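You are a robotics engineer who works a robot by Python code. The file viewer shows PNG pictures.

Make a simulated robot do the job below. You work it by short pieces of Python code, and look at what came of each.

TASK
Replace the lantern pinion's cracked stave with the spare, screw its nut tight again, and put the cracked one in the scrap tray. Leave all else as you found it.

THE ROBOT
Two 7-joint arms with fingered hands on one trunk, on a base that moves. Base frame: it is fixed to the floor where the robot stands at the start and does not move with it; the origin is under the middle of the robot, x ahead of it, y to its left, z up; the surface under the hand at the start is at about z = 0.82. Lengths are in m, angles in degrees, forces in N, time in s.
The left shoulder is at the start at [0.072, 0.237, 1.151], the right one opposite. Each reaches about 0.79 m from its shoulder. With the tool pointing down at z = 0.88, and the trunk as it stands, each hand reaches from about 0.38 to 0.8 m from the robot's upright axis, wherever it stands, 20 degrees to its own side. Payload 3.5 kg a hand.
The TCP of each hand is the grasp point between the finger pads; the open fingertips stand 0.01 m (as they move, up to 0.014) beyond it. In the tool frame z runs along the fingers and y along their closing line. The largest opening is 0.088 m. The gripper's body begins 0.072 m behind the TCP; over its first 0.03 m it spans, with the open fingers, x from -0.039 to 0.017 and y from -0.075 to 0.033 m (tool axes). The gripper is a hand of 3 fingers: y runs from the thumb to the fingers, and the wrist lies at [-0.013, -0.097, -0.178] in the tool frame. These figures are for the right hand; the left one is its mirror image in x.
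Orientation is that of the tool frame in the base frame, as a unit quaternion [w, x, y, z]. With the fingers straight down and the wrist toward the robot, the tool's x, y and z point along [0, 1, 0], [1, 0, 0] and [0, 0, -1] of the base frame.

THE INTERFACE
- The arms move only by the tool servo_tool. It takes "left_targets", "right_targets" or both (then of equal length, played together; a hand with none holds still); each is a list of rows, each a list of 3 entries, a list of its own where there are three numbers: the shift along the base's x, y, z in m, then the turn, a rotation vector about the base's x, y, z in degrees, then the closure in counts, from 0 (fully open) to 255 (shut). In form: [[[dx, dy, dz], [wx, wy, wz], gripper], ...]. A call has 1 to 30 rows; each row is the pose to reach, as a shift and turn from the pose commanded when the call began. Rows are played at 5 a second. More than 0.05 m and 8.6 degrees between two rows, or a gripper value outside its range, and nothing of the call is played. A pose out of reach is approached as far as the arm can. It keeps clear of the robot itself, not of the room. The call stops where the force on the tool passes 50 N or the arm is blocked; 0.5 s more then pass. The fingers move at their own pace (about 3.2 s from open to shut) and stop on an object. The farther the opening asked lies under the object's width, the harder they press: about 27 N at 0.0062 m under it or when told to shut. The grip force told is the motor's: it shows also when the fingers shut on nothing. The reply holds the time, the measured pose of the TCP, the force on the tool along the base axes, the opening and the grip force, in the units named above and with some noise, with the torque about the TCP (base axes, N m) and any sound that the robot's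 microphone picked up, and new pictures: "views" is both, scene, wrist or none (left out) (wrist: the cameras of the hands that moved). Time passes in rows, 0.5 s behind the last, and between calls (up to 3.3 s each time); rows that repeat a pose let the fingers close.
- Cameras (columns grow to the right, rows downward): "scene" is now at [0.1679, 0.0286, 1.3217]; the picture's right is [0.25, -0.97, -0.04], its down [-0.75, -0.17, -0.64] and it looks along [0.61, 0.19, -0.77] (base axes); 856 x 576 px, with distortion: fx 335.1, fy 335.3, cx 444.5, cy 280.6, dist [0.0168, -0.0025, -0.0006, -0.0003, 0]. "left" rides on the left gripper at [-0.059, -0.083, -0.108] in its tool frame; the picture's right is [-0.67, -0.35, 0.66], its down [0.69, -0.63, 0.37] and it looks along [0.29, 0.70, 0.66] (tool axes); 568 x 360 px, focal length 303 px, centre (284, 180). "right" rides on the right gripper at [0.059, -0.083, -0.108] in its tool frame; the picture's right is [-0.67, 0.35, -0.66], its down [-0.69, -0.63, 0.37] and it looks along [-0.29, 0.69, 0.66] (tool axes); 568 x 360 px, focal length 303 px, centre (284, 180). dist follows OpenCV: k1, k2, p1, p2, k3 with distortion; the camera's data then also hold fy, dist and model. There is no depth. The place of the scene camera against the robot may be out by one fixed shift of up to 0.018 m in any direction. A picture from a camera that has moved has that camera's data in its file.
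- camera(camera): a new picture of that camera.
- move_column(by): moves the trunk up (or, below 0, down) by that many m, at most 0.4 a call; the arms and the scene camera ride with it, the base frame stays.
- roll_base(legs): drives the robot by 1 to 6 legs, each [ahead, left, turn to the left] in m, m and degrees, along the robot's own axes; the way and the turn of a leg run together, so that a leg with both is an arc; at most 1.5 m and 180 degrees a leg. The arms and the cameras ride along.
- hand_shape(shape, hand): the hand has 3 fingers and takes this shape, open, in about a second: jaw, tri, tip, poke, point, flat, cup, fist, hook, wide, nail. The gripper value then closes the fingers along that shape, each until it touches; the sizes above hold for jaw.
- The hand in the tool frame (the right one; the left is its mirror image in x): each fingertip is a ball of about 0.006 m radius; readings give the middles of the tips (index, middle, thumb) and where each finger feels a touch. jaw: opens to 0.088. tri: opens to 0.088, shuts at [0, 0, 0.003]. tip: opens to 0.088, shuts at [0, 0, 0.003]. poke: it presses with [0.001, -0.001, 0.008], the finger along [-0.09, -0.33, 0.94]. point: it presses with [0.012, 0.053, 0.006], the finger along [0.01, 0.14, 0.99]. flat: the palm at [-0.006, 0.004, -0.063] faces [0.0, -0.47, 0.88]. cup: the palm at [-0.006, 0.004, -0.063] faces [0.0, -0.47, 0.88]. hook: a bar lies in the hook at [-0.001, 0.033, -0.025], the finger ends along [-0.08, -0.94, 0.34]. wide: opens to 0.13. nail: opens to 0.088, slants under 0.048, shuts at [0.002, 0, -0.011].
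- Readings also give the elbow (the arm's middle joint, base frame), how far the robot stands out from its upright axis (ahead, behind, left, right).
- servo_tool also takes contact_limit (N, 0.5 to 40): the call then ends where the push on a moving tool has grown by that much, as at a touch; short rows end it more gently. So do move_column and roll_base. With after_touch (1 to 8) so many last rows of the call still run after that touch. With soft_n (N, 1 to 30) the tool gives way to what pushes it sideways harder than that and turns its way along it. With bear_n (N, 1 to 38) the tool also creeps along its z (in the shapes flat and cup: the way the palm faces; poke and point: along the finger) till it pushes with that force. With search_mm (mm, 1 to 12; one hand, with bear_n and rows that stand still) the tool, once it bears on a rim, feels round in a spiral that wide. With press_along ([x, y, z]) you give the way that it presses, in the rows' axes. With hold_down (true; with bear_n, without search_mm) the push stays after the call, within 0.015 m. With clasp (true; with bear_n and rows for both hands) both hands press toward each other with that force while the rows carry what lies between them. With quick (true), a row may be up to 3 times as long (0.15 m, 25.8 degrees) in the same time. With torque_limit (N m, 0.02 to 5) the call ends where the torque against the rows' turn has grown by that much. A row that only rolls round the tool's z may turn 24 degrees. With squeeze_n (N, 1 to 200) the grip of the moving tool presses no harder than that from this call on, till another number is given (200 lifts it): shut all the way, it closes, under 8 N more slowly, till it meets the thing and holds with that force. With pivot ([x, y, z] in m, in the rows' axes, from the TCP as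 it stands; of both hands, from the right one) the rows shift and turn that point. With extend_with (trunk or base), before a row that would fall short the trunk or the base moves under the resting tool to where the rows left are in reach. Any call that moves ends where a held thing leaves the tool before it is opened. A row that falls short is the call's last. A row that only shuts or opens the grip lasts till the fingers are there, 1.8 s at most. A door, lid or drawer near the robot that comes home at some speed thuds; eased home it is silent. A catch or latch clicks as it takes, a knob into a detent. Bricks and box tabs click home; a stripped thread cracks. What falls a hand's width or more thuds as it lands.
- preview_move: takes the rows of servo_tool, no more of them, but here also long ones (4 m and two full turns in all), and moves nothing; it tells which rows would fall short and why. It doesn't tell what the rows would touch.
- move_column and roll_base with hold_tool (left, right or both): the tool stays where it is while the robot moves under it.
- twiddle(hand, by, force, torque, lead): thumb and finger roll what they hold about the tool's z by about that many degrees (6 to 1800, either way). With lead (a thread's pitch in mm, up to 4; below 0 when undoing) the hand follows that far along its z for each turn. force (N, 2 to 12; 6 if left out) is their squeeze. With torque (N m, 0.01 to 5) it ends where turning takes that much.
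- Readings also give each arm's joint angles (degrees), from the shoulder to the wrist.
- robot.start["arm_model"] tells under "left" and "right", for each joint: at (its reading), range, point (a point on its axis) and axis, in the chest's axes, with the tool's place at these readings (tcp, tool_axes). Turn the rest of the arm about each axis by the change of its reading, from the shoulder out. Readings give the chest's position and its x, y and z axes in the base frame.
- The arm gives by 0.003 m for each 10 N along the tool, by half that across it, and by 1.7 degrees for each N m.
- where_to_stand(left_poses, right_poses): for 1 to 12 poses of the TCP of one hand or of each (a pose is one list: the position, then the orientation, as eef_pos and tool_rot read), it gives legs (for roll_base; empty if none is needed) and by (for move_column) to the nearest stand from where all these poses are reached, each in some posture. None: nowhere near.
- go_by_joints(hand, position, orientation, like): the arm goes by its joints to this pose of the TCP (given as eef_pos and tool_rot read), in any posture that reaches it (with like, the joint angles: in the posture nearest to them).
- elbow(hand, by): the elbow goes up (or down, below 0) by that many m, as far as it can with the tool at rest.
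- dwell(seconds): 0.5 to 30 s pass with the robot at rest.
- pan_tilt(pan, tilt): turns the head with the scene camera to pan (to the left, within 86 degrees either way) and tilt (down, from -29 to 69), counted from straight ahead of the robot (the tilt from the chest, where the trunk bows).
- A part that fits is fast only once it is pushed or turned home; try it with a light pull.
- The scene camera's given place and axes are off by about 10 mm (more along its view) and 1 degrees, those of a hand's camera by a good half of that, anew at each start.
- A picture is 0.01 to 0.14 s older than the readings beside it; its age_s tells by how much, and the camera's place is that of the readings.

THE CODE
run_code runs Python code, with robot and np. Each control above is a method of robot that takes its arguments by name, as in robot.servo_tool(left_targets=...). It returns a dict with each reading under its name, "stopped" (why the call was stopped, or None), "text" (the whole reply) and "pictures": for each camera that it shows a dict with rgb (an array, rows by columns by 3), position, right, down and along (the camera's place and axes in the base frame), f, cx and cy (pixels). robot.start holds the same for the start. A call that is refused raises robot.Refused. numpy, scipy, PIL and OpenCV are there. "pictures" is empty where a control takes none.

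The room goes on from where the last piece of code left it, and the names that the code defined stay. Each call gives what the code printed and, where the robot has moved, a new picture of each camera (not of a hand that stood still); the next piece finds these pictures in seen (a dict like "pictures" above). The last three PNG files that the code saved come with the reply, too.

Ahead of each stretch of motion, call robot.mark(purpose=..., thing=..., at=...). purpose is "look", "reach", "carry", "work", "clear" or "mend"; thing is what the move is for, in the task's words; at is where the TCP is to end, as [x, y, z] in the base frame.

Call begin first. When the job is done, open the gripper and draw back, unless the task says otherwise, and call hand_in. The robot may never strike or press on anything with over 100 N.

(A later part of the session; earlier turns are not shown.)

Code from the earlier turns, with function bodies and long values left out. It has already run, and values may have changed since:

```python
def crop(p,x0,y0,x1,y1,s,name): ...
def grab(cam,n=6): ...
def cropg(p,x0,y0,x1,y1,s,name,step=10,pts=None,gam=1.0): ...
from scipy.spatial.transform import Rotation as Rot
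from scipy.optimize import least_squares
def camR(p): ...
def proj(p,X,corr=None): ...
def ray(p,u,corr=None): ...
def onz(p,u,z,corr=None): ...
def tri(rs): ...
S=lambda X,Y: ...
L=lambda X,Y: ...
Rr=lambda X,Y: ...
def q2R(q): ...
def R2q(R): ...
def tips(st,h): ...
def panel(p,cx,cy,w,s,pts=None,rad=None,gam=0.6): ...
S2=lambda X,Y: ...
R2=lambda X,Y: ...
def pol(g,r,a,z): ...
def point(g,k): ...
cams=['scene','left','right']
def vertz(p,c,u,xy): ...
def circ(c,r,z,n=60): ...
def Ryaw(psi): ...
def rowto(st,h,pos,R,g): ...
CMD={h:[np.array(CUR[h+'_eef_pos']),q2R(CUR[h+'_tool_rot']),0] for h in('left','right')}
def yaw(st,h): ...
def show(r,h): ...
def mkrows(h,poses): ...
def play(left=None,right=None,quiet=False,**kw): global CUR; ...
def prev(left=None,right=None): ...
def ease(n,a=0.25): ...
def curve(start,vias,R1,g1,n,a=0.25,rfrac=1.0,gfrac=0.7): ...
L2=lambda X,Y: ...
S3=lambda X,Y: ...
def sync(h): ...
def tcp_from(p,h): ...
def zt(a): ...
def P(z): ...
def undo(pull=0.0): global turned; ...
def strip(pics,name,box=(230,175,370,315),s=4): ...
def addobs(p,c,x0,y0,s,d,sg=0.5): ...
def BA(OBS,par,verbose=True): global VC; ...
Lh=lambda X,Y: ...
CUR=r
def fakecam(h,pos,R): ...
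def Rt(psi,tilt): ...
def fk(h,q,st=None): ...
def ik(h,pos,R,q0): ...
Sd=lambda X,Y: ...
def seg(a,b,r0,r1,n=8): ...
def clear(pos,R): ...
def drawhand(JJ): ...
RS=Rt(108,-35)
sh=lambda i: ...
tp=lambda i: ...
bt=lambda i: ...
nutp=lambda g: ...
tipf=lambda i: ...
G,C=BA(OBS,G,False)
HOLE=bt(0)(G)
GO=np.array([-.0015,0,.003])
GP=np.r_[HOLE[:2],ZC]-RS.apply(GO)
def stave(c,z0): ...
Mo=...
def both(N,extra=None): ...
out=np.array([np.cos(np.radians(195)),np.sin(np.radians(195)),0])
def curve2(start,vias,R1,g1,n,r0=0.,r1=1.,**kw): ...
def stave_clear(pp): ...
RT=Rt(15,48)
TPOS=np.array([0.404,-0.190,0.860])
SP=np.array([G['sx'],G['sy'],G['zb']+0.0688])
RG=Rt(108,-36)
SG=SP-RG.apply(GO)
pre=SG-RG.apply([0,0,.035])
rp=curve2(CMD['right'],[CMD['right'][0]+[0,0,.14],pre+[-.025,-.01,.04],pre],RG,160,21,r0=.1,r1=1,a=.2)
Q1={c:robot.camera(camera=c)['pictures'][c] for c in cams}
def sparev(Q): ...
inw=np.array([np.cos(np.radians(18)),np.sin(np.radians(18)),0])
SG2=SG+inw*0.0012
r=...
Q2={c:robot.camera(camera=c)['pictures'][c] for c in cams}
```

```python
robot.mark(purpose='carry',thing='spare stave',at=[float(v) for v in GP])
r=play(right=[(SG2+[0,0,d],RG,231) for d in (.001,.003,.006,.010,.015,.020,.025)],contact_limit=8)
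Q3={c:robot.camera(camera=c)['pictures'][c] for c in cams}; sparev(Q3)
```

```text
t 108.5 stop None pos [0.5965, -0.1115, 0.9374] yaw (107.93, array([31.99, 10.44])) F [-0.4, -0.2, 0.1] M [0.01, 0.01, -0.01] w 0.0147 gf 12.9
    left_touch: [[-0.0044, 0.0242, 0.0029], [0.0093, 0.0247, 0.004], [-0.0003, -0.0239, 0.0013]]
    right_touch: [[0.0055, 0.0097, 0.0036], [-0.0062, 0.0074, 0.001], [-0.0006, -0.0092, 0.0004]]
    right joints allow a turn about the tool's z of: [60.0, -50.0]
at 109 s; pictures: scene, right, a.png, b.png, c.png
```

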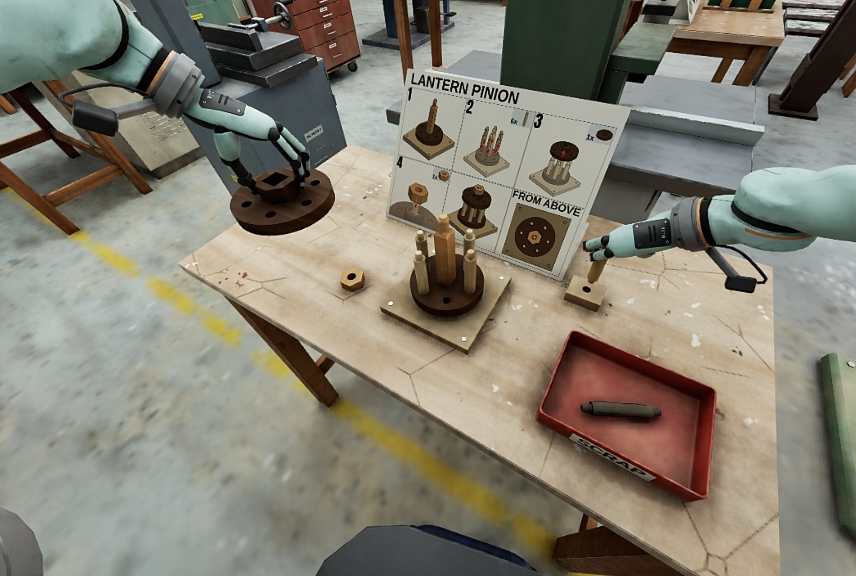

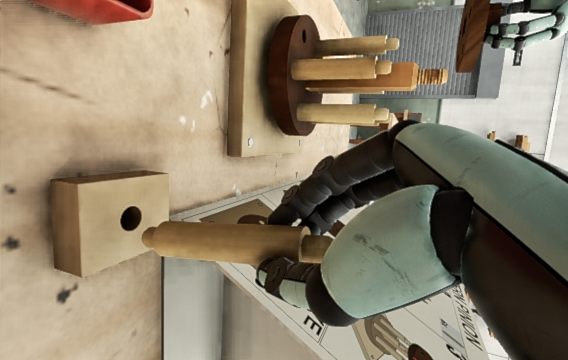

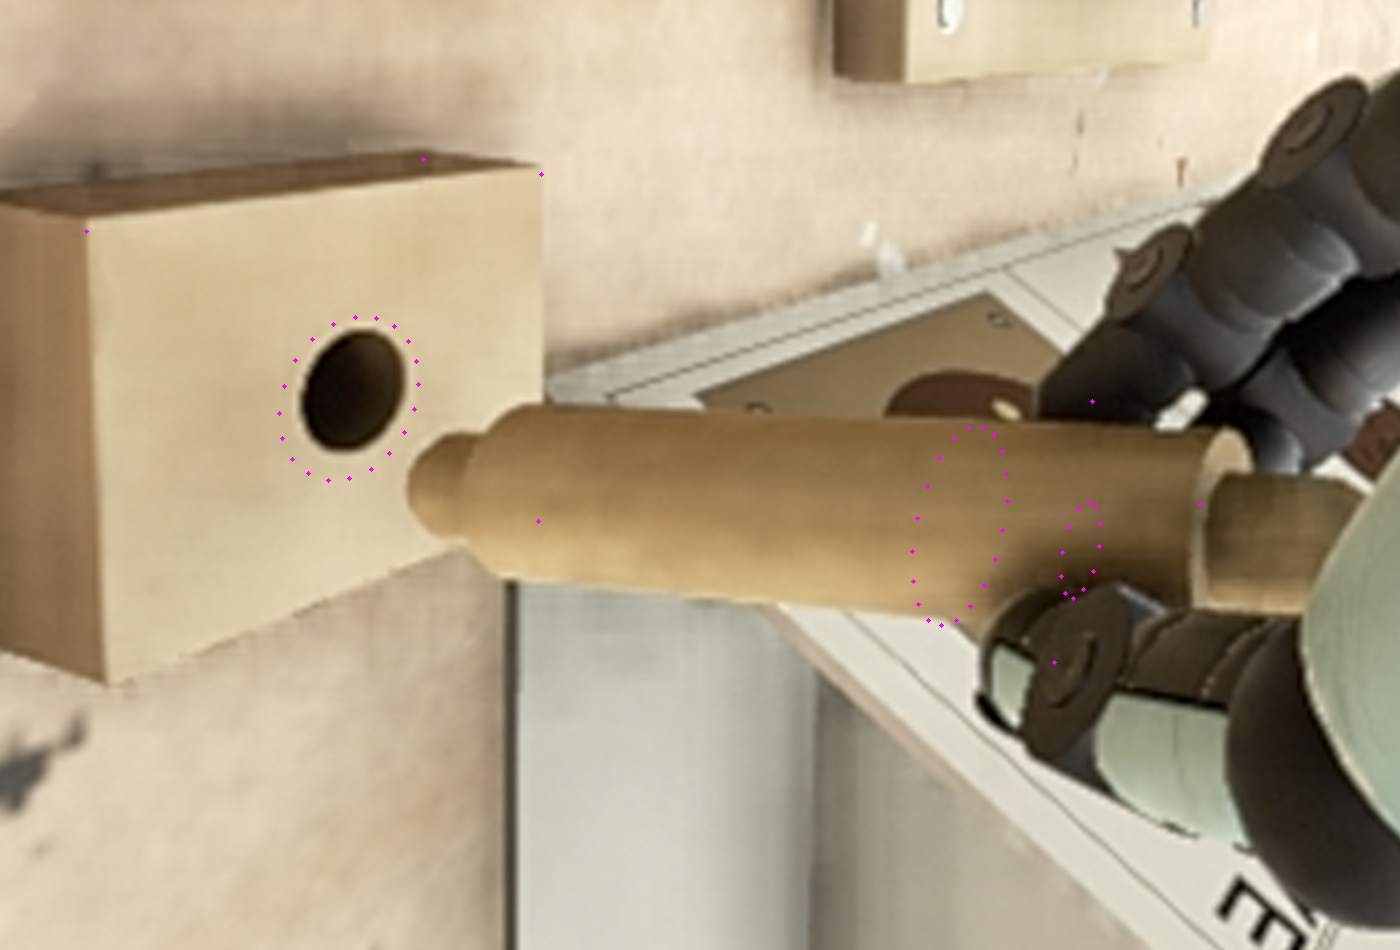

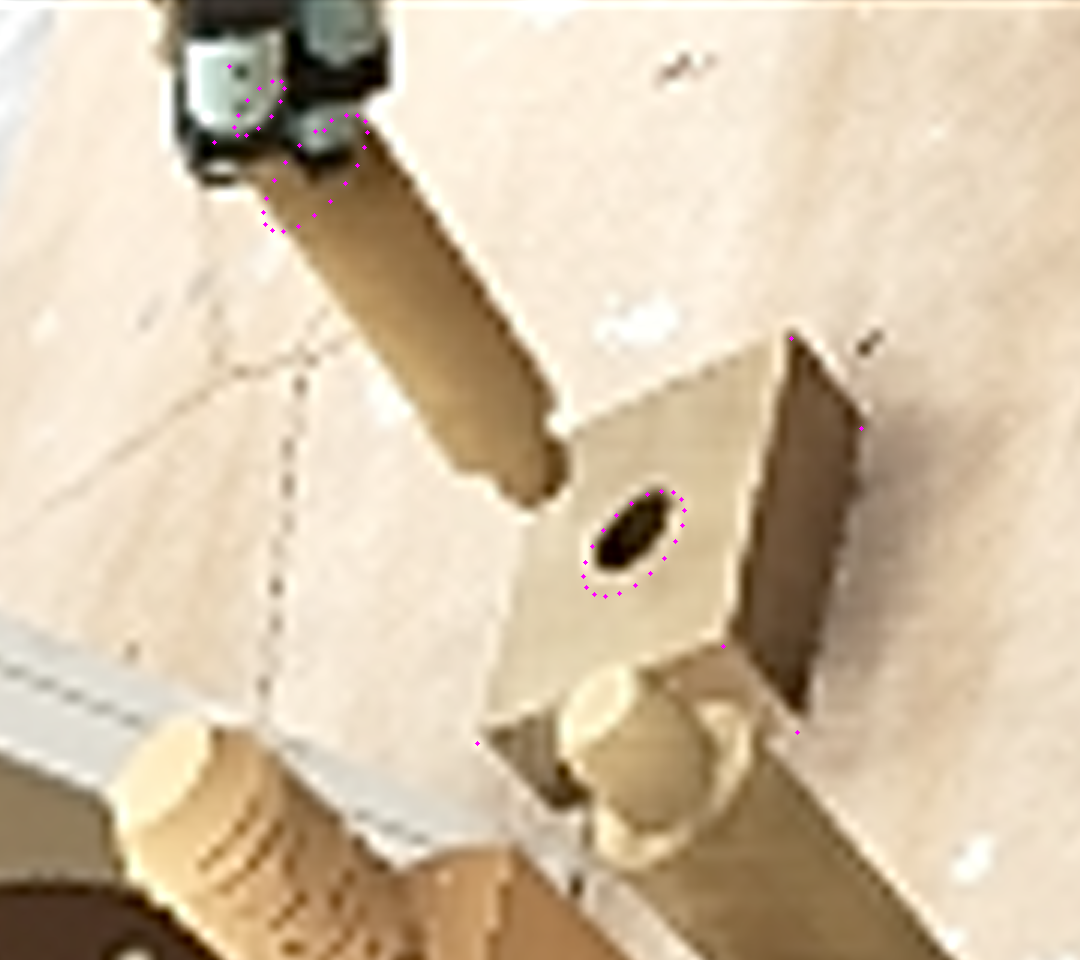

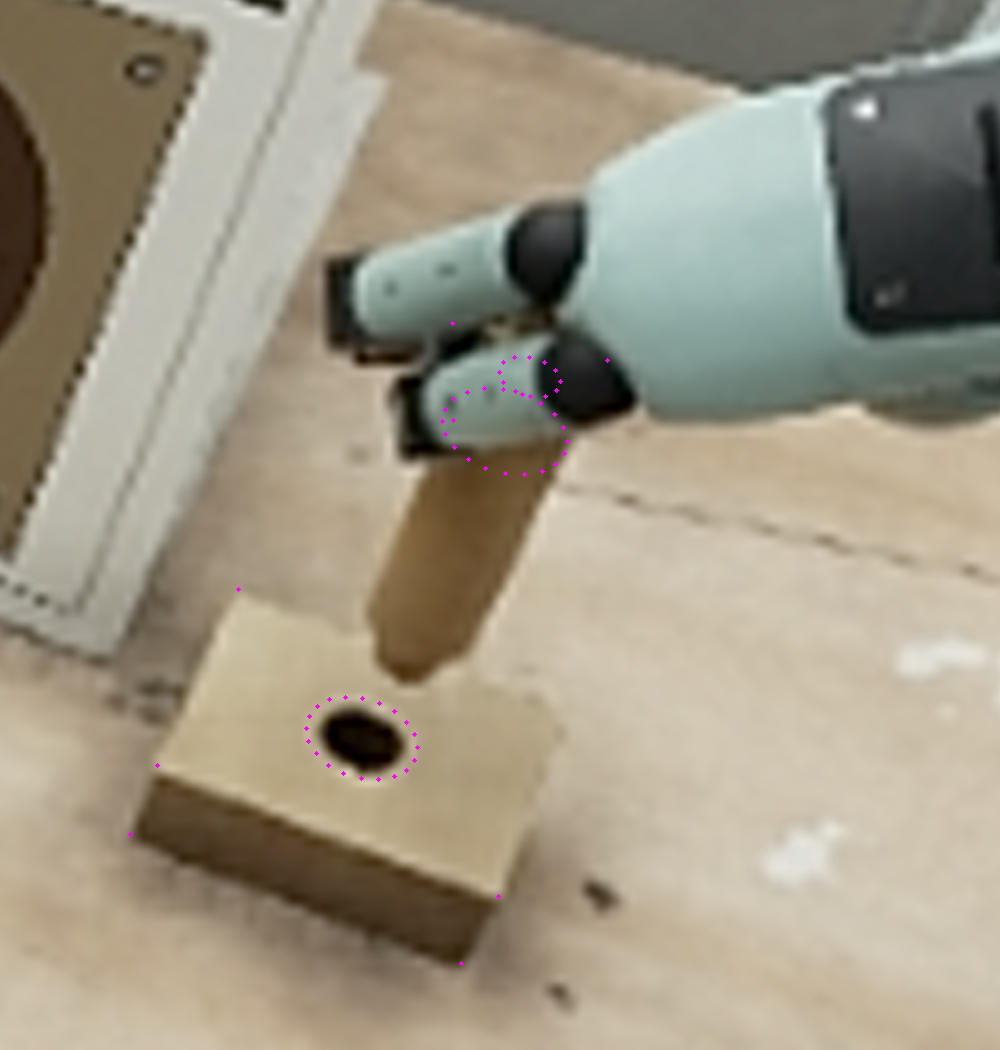

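```python
from scipy.ndimage import map_coordinates, gaussian_filter
def edgepts(p,a,b,n=12,w=2.0):
    im=gaussian_filter(np.asarray(p['rgb']).astype(float),(0.5,0.5,0)); a=np.array(a,float); b=np.array(b,float); d=(b-a)/np.linalg.norm(b-a); nn=np.array([-d[1],d[0]]); out=[]
    s=np.arange(-w-1,w+1.01,0.1)
    for t in np.linspace(0,1,n):
        c=a+(b-a)*t; X=c+np.outer(s,nn)
        v=np.mean([np.stack([map_coordinates(im[...,k],[X[:,1]+o*d[1],X[:,0]+o*d[0]],order=1) for k in range(3)],1) for o in(-1,0,1)],0)
        g=np.linalg.norm(v[10:]-v[:-10],axis=1); sm=s[5:-5]; i=g.argmax(); m=(abs(sm-sm[i])<1.0); wt=np.maximum(g[m]-0.5*g[i],0)
        out.append(c+nn*(sm[m]@wt/wt.sum()))
    return np.array(out)
def fitcyl(views,X0,z0,z1):
    rs=[(ray(p,u+off,C[c]),wt) for p,c,pts,off,wt in views for u in pts]
    def f(x):
        a=np.r_[x[:2],z0]; d=np.r_[x[2:4],z1]-a; d/=np.linalg.norm(d); r=[]
        for (o,v),wt in rs:
            n=np.cross(v,d); r.append((abs((a-o)@n)/np.linalg.norm(n)-x[4])*1000*wt)
        return r
    s=least_squares(f,np.r_[X0[:2],X0[:2],.0095],loss='soft_l1',f_scale=.3,x_scale=1e-3); return np.r_[s.x[:2],z0],np.r_[s.x[2:4],z1],s.x[4],np.std(s.fun)
def T_(x0,y0,s): return lambda X,Y:np.array([x0+X/s,y0+Y/s])
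r_,l_,s_=T_(60,140,5),T_(270,0,12),T_(550,215,10)
Hs=np.array([G['sx'],G['sy'],G['zb']])
V=[]
for c,t,segs,h,wt in [('right',r_,[(540,404,1000,421),(510,577,940,620)],(353,390),2),('scene',s_,[(372,598,422,486),(476,640,565,452)],(362,740),1),('left',l_,[(390,143,548,392),(275,212,450,460)],(633,531),1)]:
    pts=np.vstack([edgepts(Q3[c],t(*s[:2]),t(*s[2:]),w=1.2) for s in segs]); V.append((Q3[c],c,pts,proj(Q3[c],Hs,C[c])[0]-t(*h),wt))
a,b,rad,e=fitcyl(V,Hs,G['zb']+.026,G['zb']+.094); d=(a-b)/np.linalg.norm(a-b); print(a,b,rad,e,np.degrees(d[:2]))
pc=CMD['right'][0]; SV=RG.inv().apply(d); print(SV,np.degrees(np.arctan2(SV[0],SV[2])),RG.inv().apply(b-pc))
o,v=ray(Q3['right'],r_(1222,535)+V[0][3],C['right']); Xs,_=tri([(o,v),(a,d)]); print('shoulder',Xs,_)
```

```text
[ 0.6054 -0.1152  0.8678] [ 0.5975 -0.112   0.9358] 0.009322501253275365 0.4638842336700226 [ 6.5944 -2.6293]
[ 0.5062 -0.0792  0.8588] 30.515292138646124 [0.0005 0.0008 0.0013]
shoulder [ 0.5961 -0.1114  0.9479] [np.float64(4.482093586885397e-05), np.float64(4.482093586911073e-05)]
at 109 s; pictures: none, as the robot has not moved
```

```python
def align(d):
    v=np.cross(d,[0,0,-1.]); return Rot.from_rotvec(v/np.linalg.norm(v)*np.arcsin(np.linalg.norm(v)))
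TIP=RG.inv().apply(Xs+0.0925*d-pc)
RI=Rot.from_euler('z',2,degrees=True)*align(d)*RG
SEAT=HOLE-[0,0,.0125]-RI.apply(TIP); print(TIP,SEAT,clear(SEAT,RI))
HOV=SEAT+[0,0,.0125+.009]
rp=curve(CMD['right'],[pc+[-.01,0,.035],HOV+out*.08+[0,-.01,.014],HOV+out*.012+[0,0,.01],HOV],RI,231,13,a=.3)
print(stave_clear(rp))
t=robot.preview_move(right_targets=mkrows('right',rp+[(SEAT,RI,231)]))['text']; print(t)
if t.startswith('every') and min(d_ for d_,_ in stave_clear(rp)[3:])>0.012:
    r=play(right=rp); print(HOV,r['right_joint angles'])
    N3={c:robot.camera(camera=c)['pictures'][c] for c in cams}; both(N3)
    cropg(N3['scene'],405,245,490,325,12,'c.png',gam=0.6,pts=proj(N3['scene'],Mo,C['scene']),step=0)
```

```text
[ 0.0412 -0.0055  0.0703] [0.4955 0.1183 0.9403] {'arbor': np.float64(20.9), 'stud': np.float64(30.3), 'H1': np.float64(9.4), 'H5': np.float64(4.2)}
[(-0.01, 0.86), (-0.01, 0.874), (-0.003, 0.884), (0.031, 0.888), (0.07, 0.891), (0.083, 0.891), (0.064, 0.892), (0.056, 0.892), (0.06, 0.892), (0.049, 0.891), (0.033, 0.888), (0.02, 0.882), (0.016, 0.879)]
every row is in reach
right fingertips at the last pose, as now bent (base frame): [[0.488, 0.129, 0.935], [0.5, 0.132, 0.944], [0.502, 0.107, 0.938]]
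t 111.5 stop None pos [0.496, 0.1196, 0.9609] yaw (109.84, array([26.21, 13.48])) F [-0.3, -0.2, 0.0] M [-0.02, 0.0, -0.03] w 0.0127 gf 18.0
    left_touch: [[-0.0066, 0.024, 0.0034], [0.0092, 0.0244, 0.0039], [0.0006, -0.0241, 0.002]]
    right_touch: [[0.0052, 0.01, 0.0032], [-0.0068, 0.0067, 0.001], [0.0014, -0.0078, 0.0017]]
    right joints allow a turn about the tool's z of: [40.0, -40.0]
[0.4955 0.1183 0.9618] [124.5, 28.4, -120.5, 94.4, -140.2, -7.6, -139.8]
at 112 s; pictures: scene, right, a.png, b.png, c.png
```

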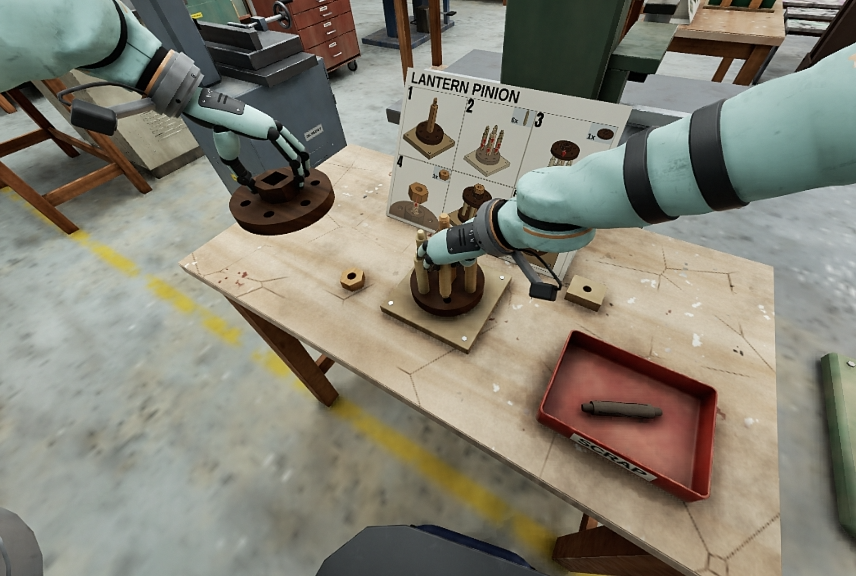

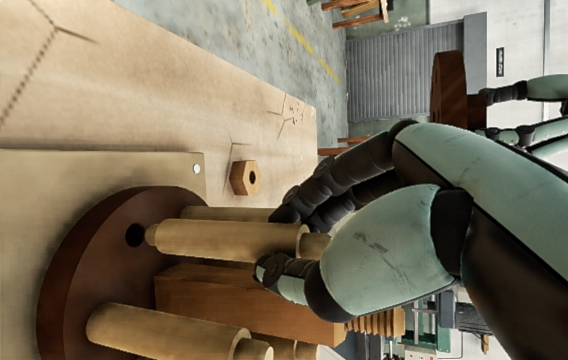

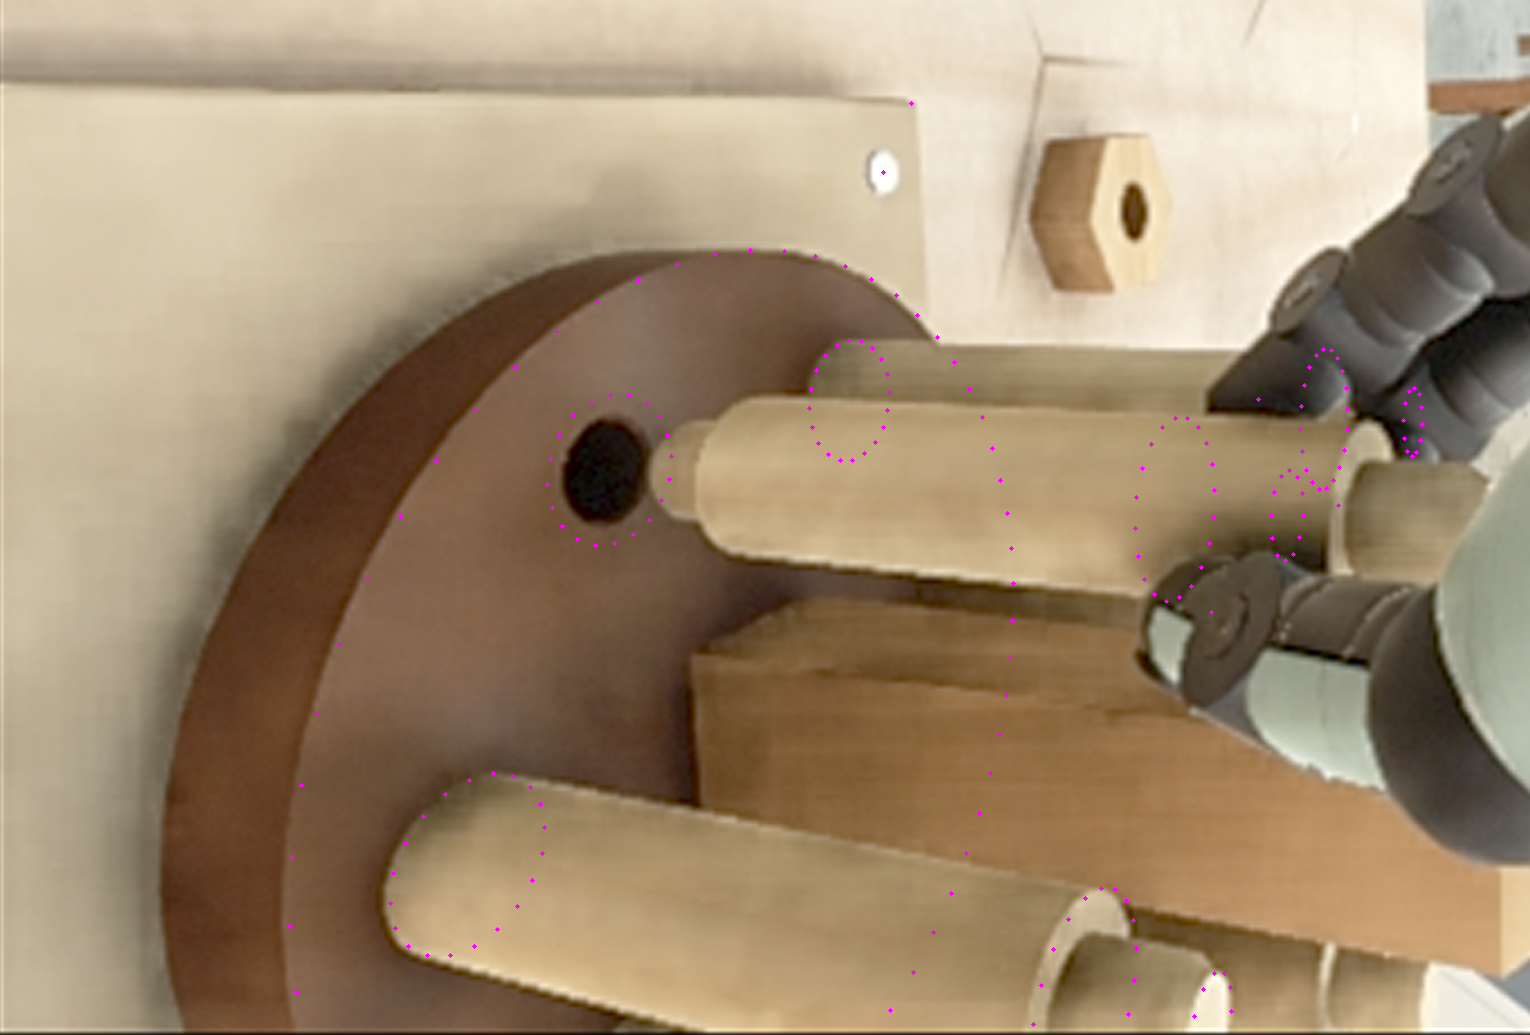

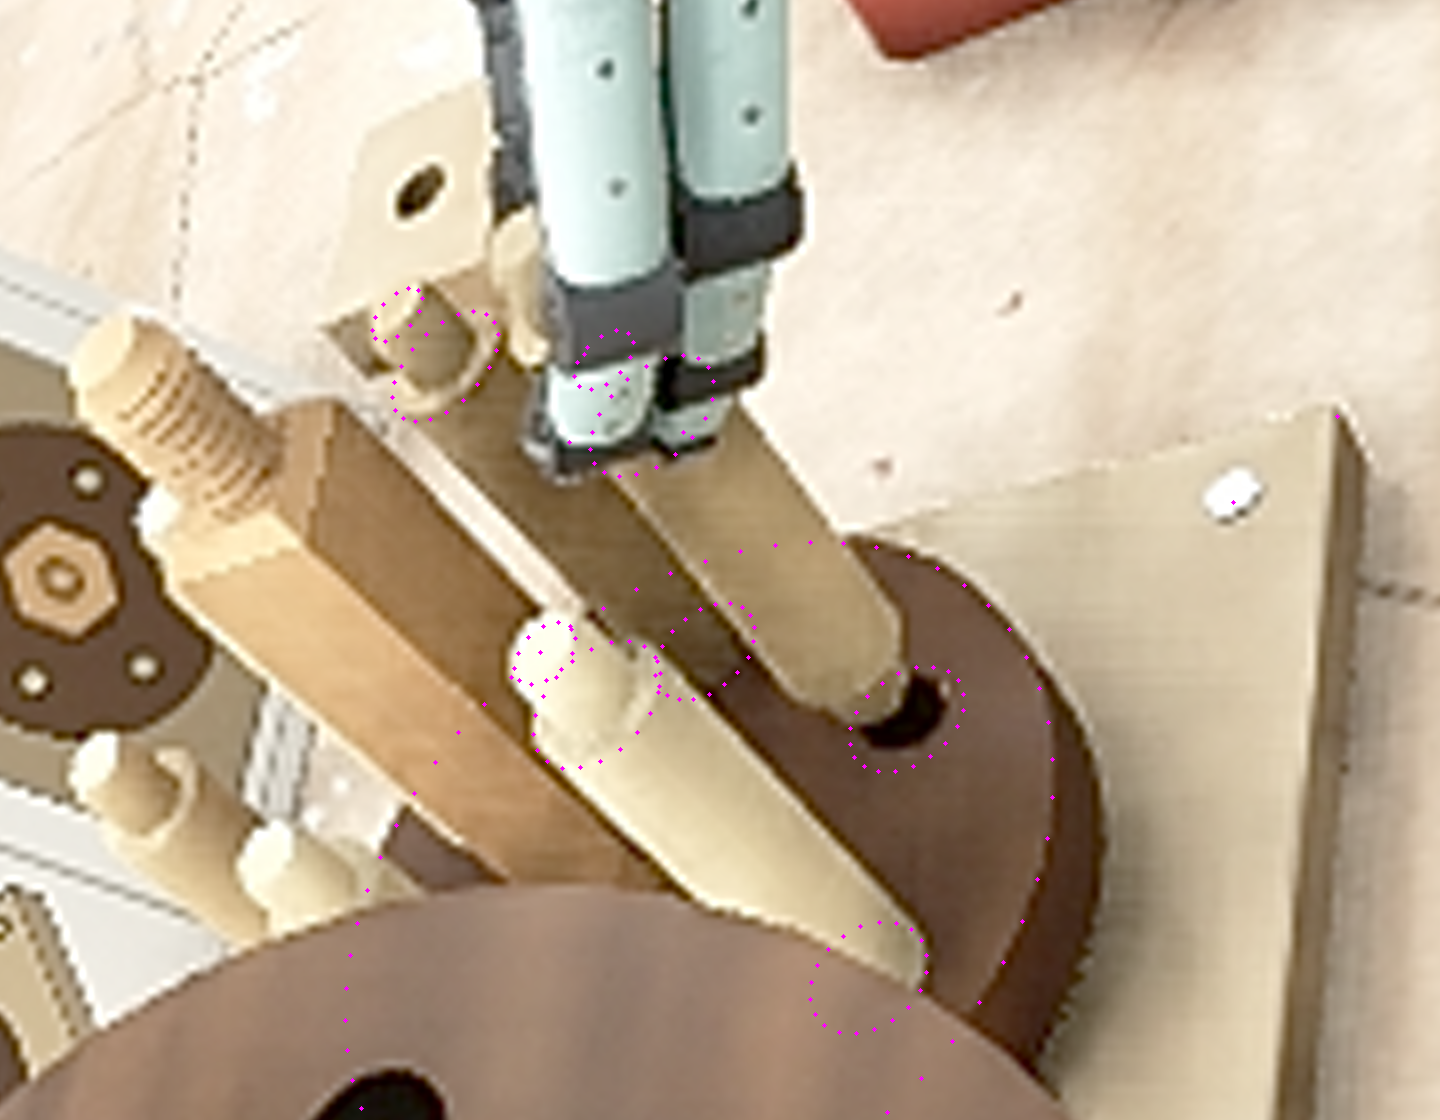

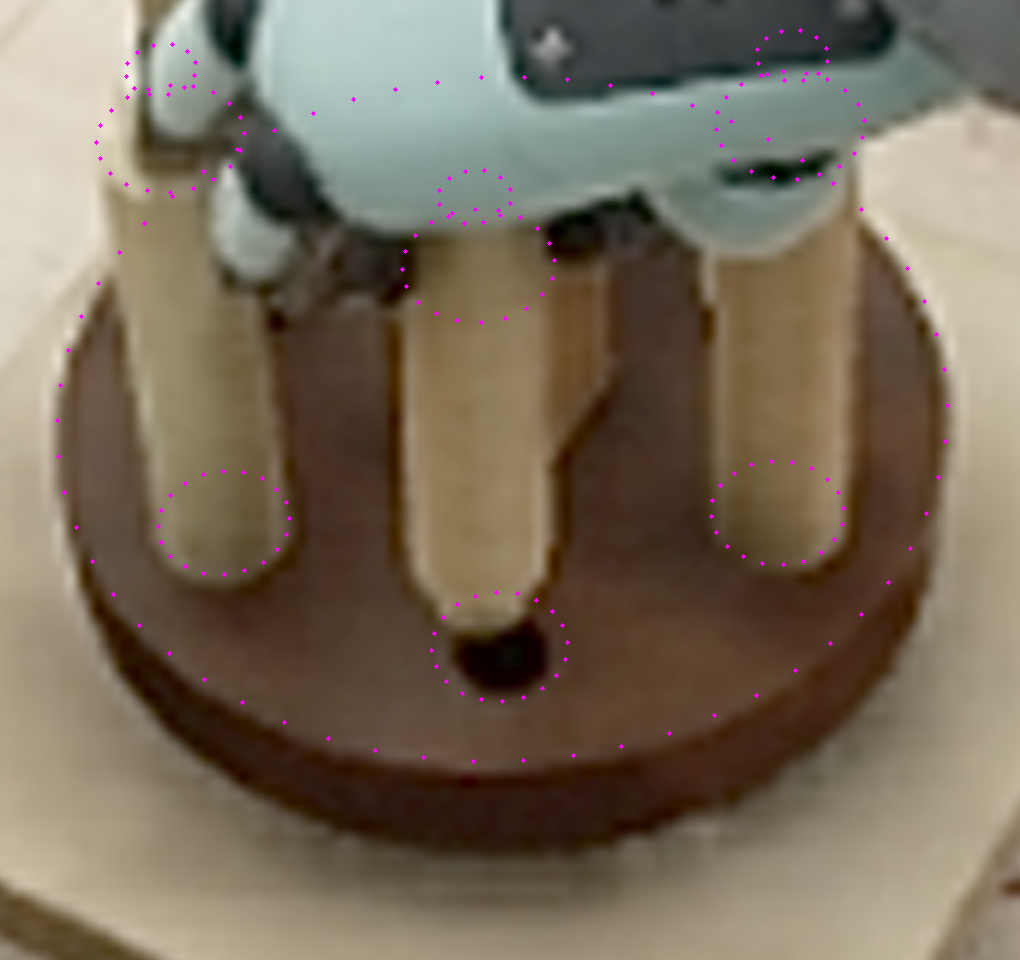

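```python
r_,l_,s_=T_(0,130,4.5),T_(270,20,8),T_(405,245,12)
V=[]
for c,t,segs,h,wt in [('right',r_,[(765,396,1190,412),(745,557,1125,597)],(604,471),2),('scene',s_,[(403,320,409,540),(551,330,553,540)],(501,656),1),('left',l_,[(745,408,895,612),(620,482,790,690)],(903,712),1)]:
    pts=np.vstack([edgepts(N3[c],t(*s[:2]),t(*s[2:]),w=1.0) for s in segs]); V.append((N3[c],c,pts,proj(N3[c],HOLE,C[c])[0]-t(*h),wt))
for vv in (V,V[:2],V[1:]):
    a,b,rad,e=fitcyl(vv,HOLE,HOLE[2]+.009,HOLE[2]+.09); d=(a-b)/np.linalg.norm(a-b); print(a-HOLE,b-HOLE,rad,e,np.degrees(d[:2]))
a,b,rad,e=fitcyl(V,HOLE,HOLE[2]+.009,HOLE[2]+.09); d=(a-b)/np.linalg.norm(a-b)
o,v=ray(N3['right'],r_(1365,517)+V[0][3],C['right']); Xs,_=tri([(o,v),(a,d)]); print('shoulder',Xs-HOLE,_)
```

```text
[0.0007 0.0029 0.009 ] [-0.0005  0.      0.09  ] 0.009574437415155124 0.3122503030736441 [0.8015 2.0503]
[0.0008 0.0031 0.009 ] [-0.0001  0.0006  0.09  ] 0.009596902443360143 0.2574544515662496 [0.6437 1.709 ]
[0.0005 0.0029 0.009 ] [-0.0008  0.0005  0.09  ] 0.009504272182021609 0.2832478192970954 [0.9417 1.7229]
shoulder [-0.0007 -0.0003  0.1019] [np.float64(0.00011478721758534691), np.float64(0.00011478721758519255)]
at 112 s; pictures: none, as the robot has not moved
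```

```python
pc=CMD['right'][0]; TIP=RI.inv().apply(Xs+0.0925*d-pc); SV=RI.inv().apply(d)
RI=align(d)*RI
SEAT=HOLE-[0,0,.0125]-RI.apply(TIP); print(SEAT,clear(SEAT,RI))
r=play(right=curve(CMD['right'],[SEAT+[0,0,.0125+.004]],RI,231,3))
N4={c:robot.camera(camera=c)['pictures'][c] for c in cams}; both(N4)
cropg(N4['scene'],405,245,490,325,12,'c.png',gam=0.6,pts=proj(N4['scene'],Mo,C['scene']),step=0)
```

```text
[0.4961 0.1182 0.9399] {'arbor': np.float64(20.3), 'stud': np.float64(29.7), 'H1': np.float64(8.8), 'H5': np.float64(3.1)}
t 112.6 stop None pos [0.4963, 0.1191, 0.9564] yaw (109.48, array([25.58, 11.85])) F [-1.9, 0.7, -0.1] M [0.02, -0.02, 0.0] w 0.0127 gf 17.5
    left_touch: [[-0.005, 0.0237, 0.004], [0.0089, 0.0246, 0.0041], [0.0016, -0.0241, 0.002]]
    right_touch: [[0.0044, 0.0101, 0.0024], [-0.0069, 0.0076, 0.0016], [0.0008, -0.0075, 0.0021]]
    right joints allow a turn about the tool's z of: [40.0, -40.0]
at 113 s; pictures: scene, right, a.png, b.png, c.png
```

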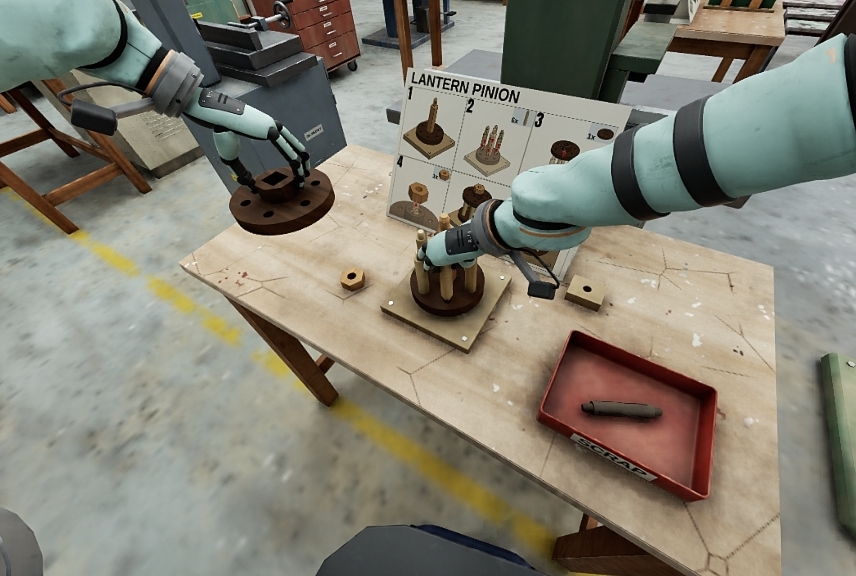

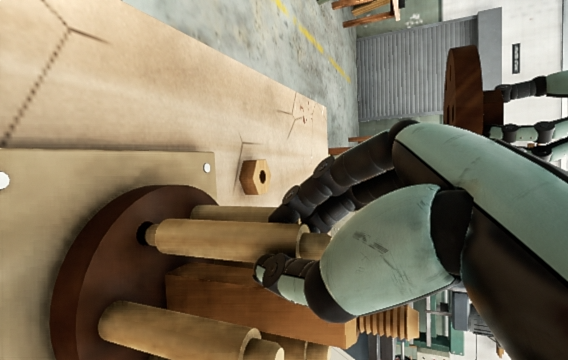

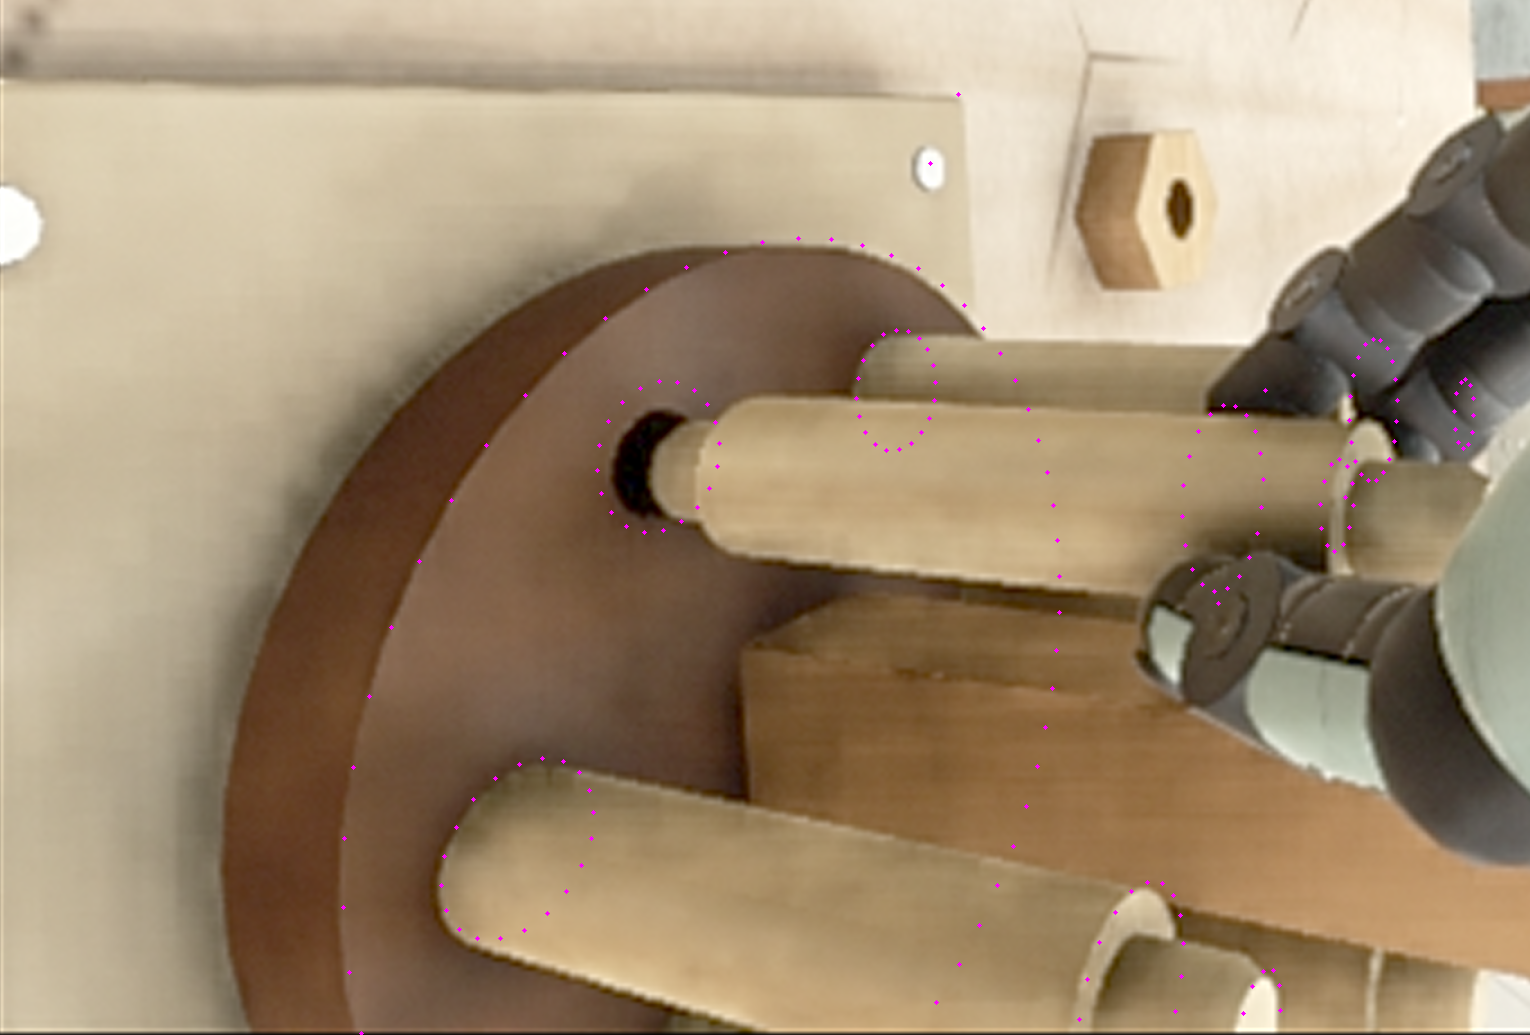

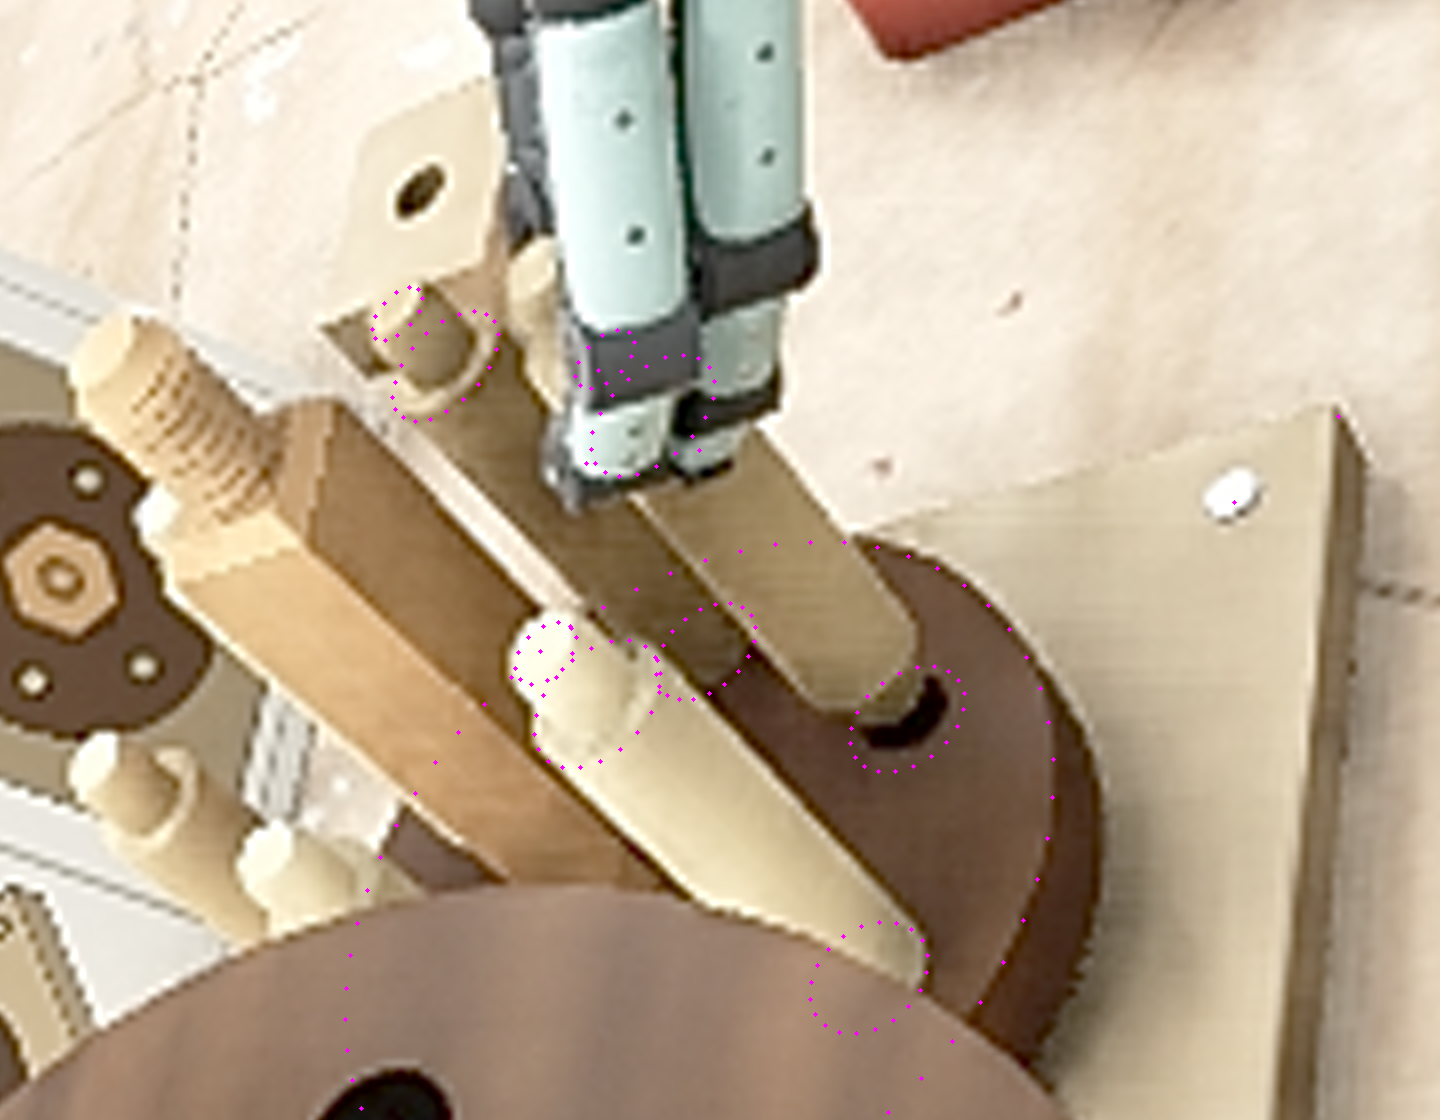

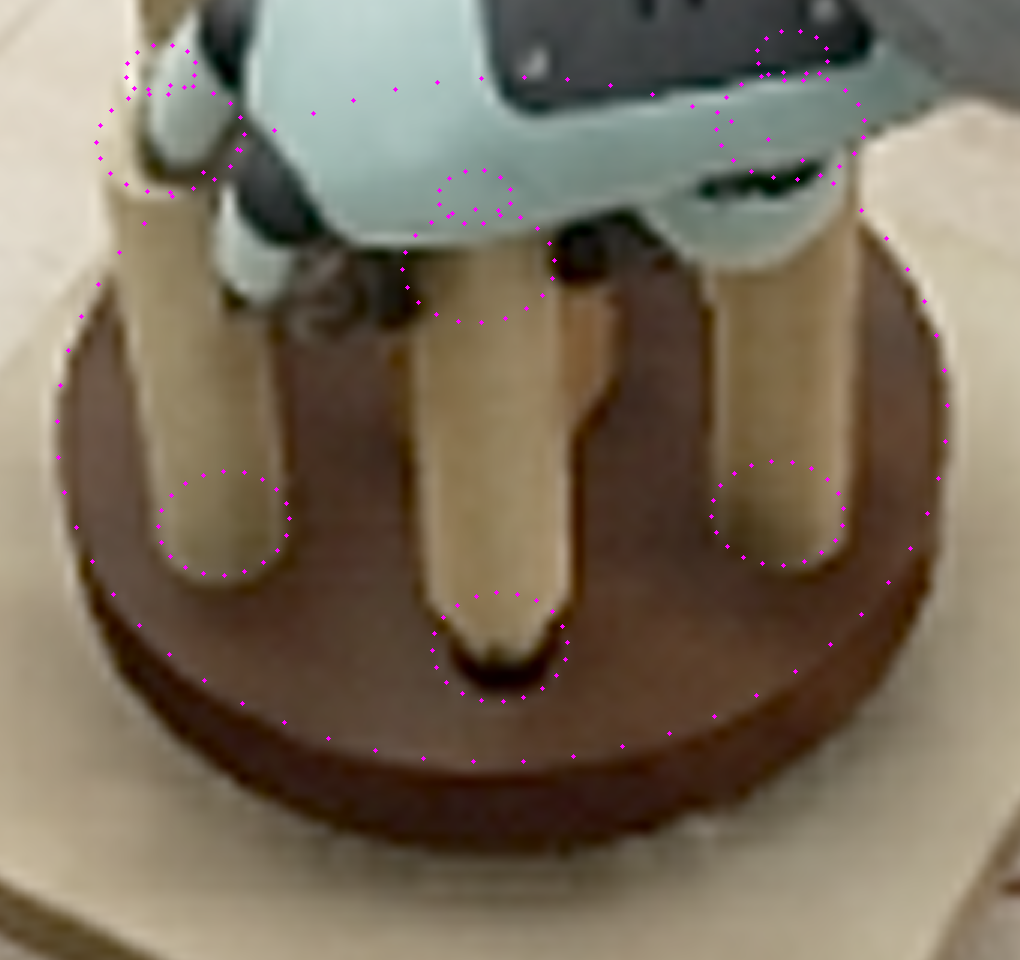

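```python
SEAT=SEAT+[-.0003,0,0]
robot.mark(purpose='work',thing='spare stave',at=[float(v) for v in SEAT])
r=play(right=[(SEAT+[0,0,d_],RI,231) for d_ in (.0145,.012,.0095,.007,.0045,.002,0.,-.0015,-.003)],contact_limit=4); print(SEAT)
N5={c:robot.camera(camera=c)['pictures'][c] for c in cams}; both(N5)
cropg(N5['scene'],405,245,490,325,12,'c.png',gam=0.6,pts=proj(N5['scene'],Mo,C['scene']),step=0)
```

```text
t 115.2 stop stopped in row 9 (right hand): the force on the tool changed by as much as was asked; the commanded pose now lies on the row's line, as far along as the tool got pos [0.497, 0.1191, 0.94] yaw (109.48, array([25.58, 11.85])) F [-0.1, 1.0, 0.3] M [-0.01, 0.03, -0.01] w 0.0126 gf 18.5
    left_touch: [[-0.0059, 0.0241, 0.0042], [0.0084, 0.0222, 0.0037], [-0.0004, -0.0237, 0.0022]]
    right_touch: [[0.0055, 0.0095, 0.0028], [-0.0071, 0.008, 0.0018], [0.0016, -0.0082, 0.002]]
    right joints allow a turn about the tool's z of: [40.0, -30.0]
    stopped in row 9 (right hand): the force on the tool changed by as much as was asked; the commanded pose now lies on the row's line, as far along as the tool got
[0.4958 0.1182 0.9399]
at 115 s; pictures: scene, right, a.png, b.png, c.png
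```

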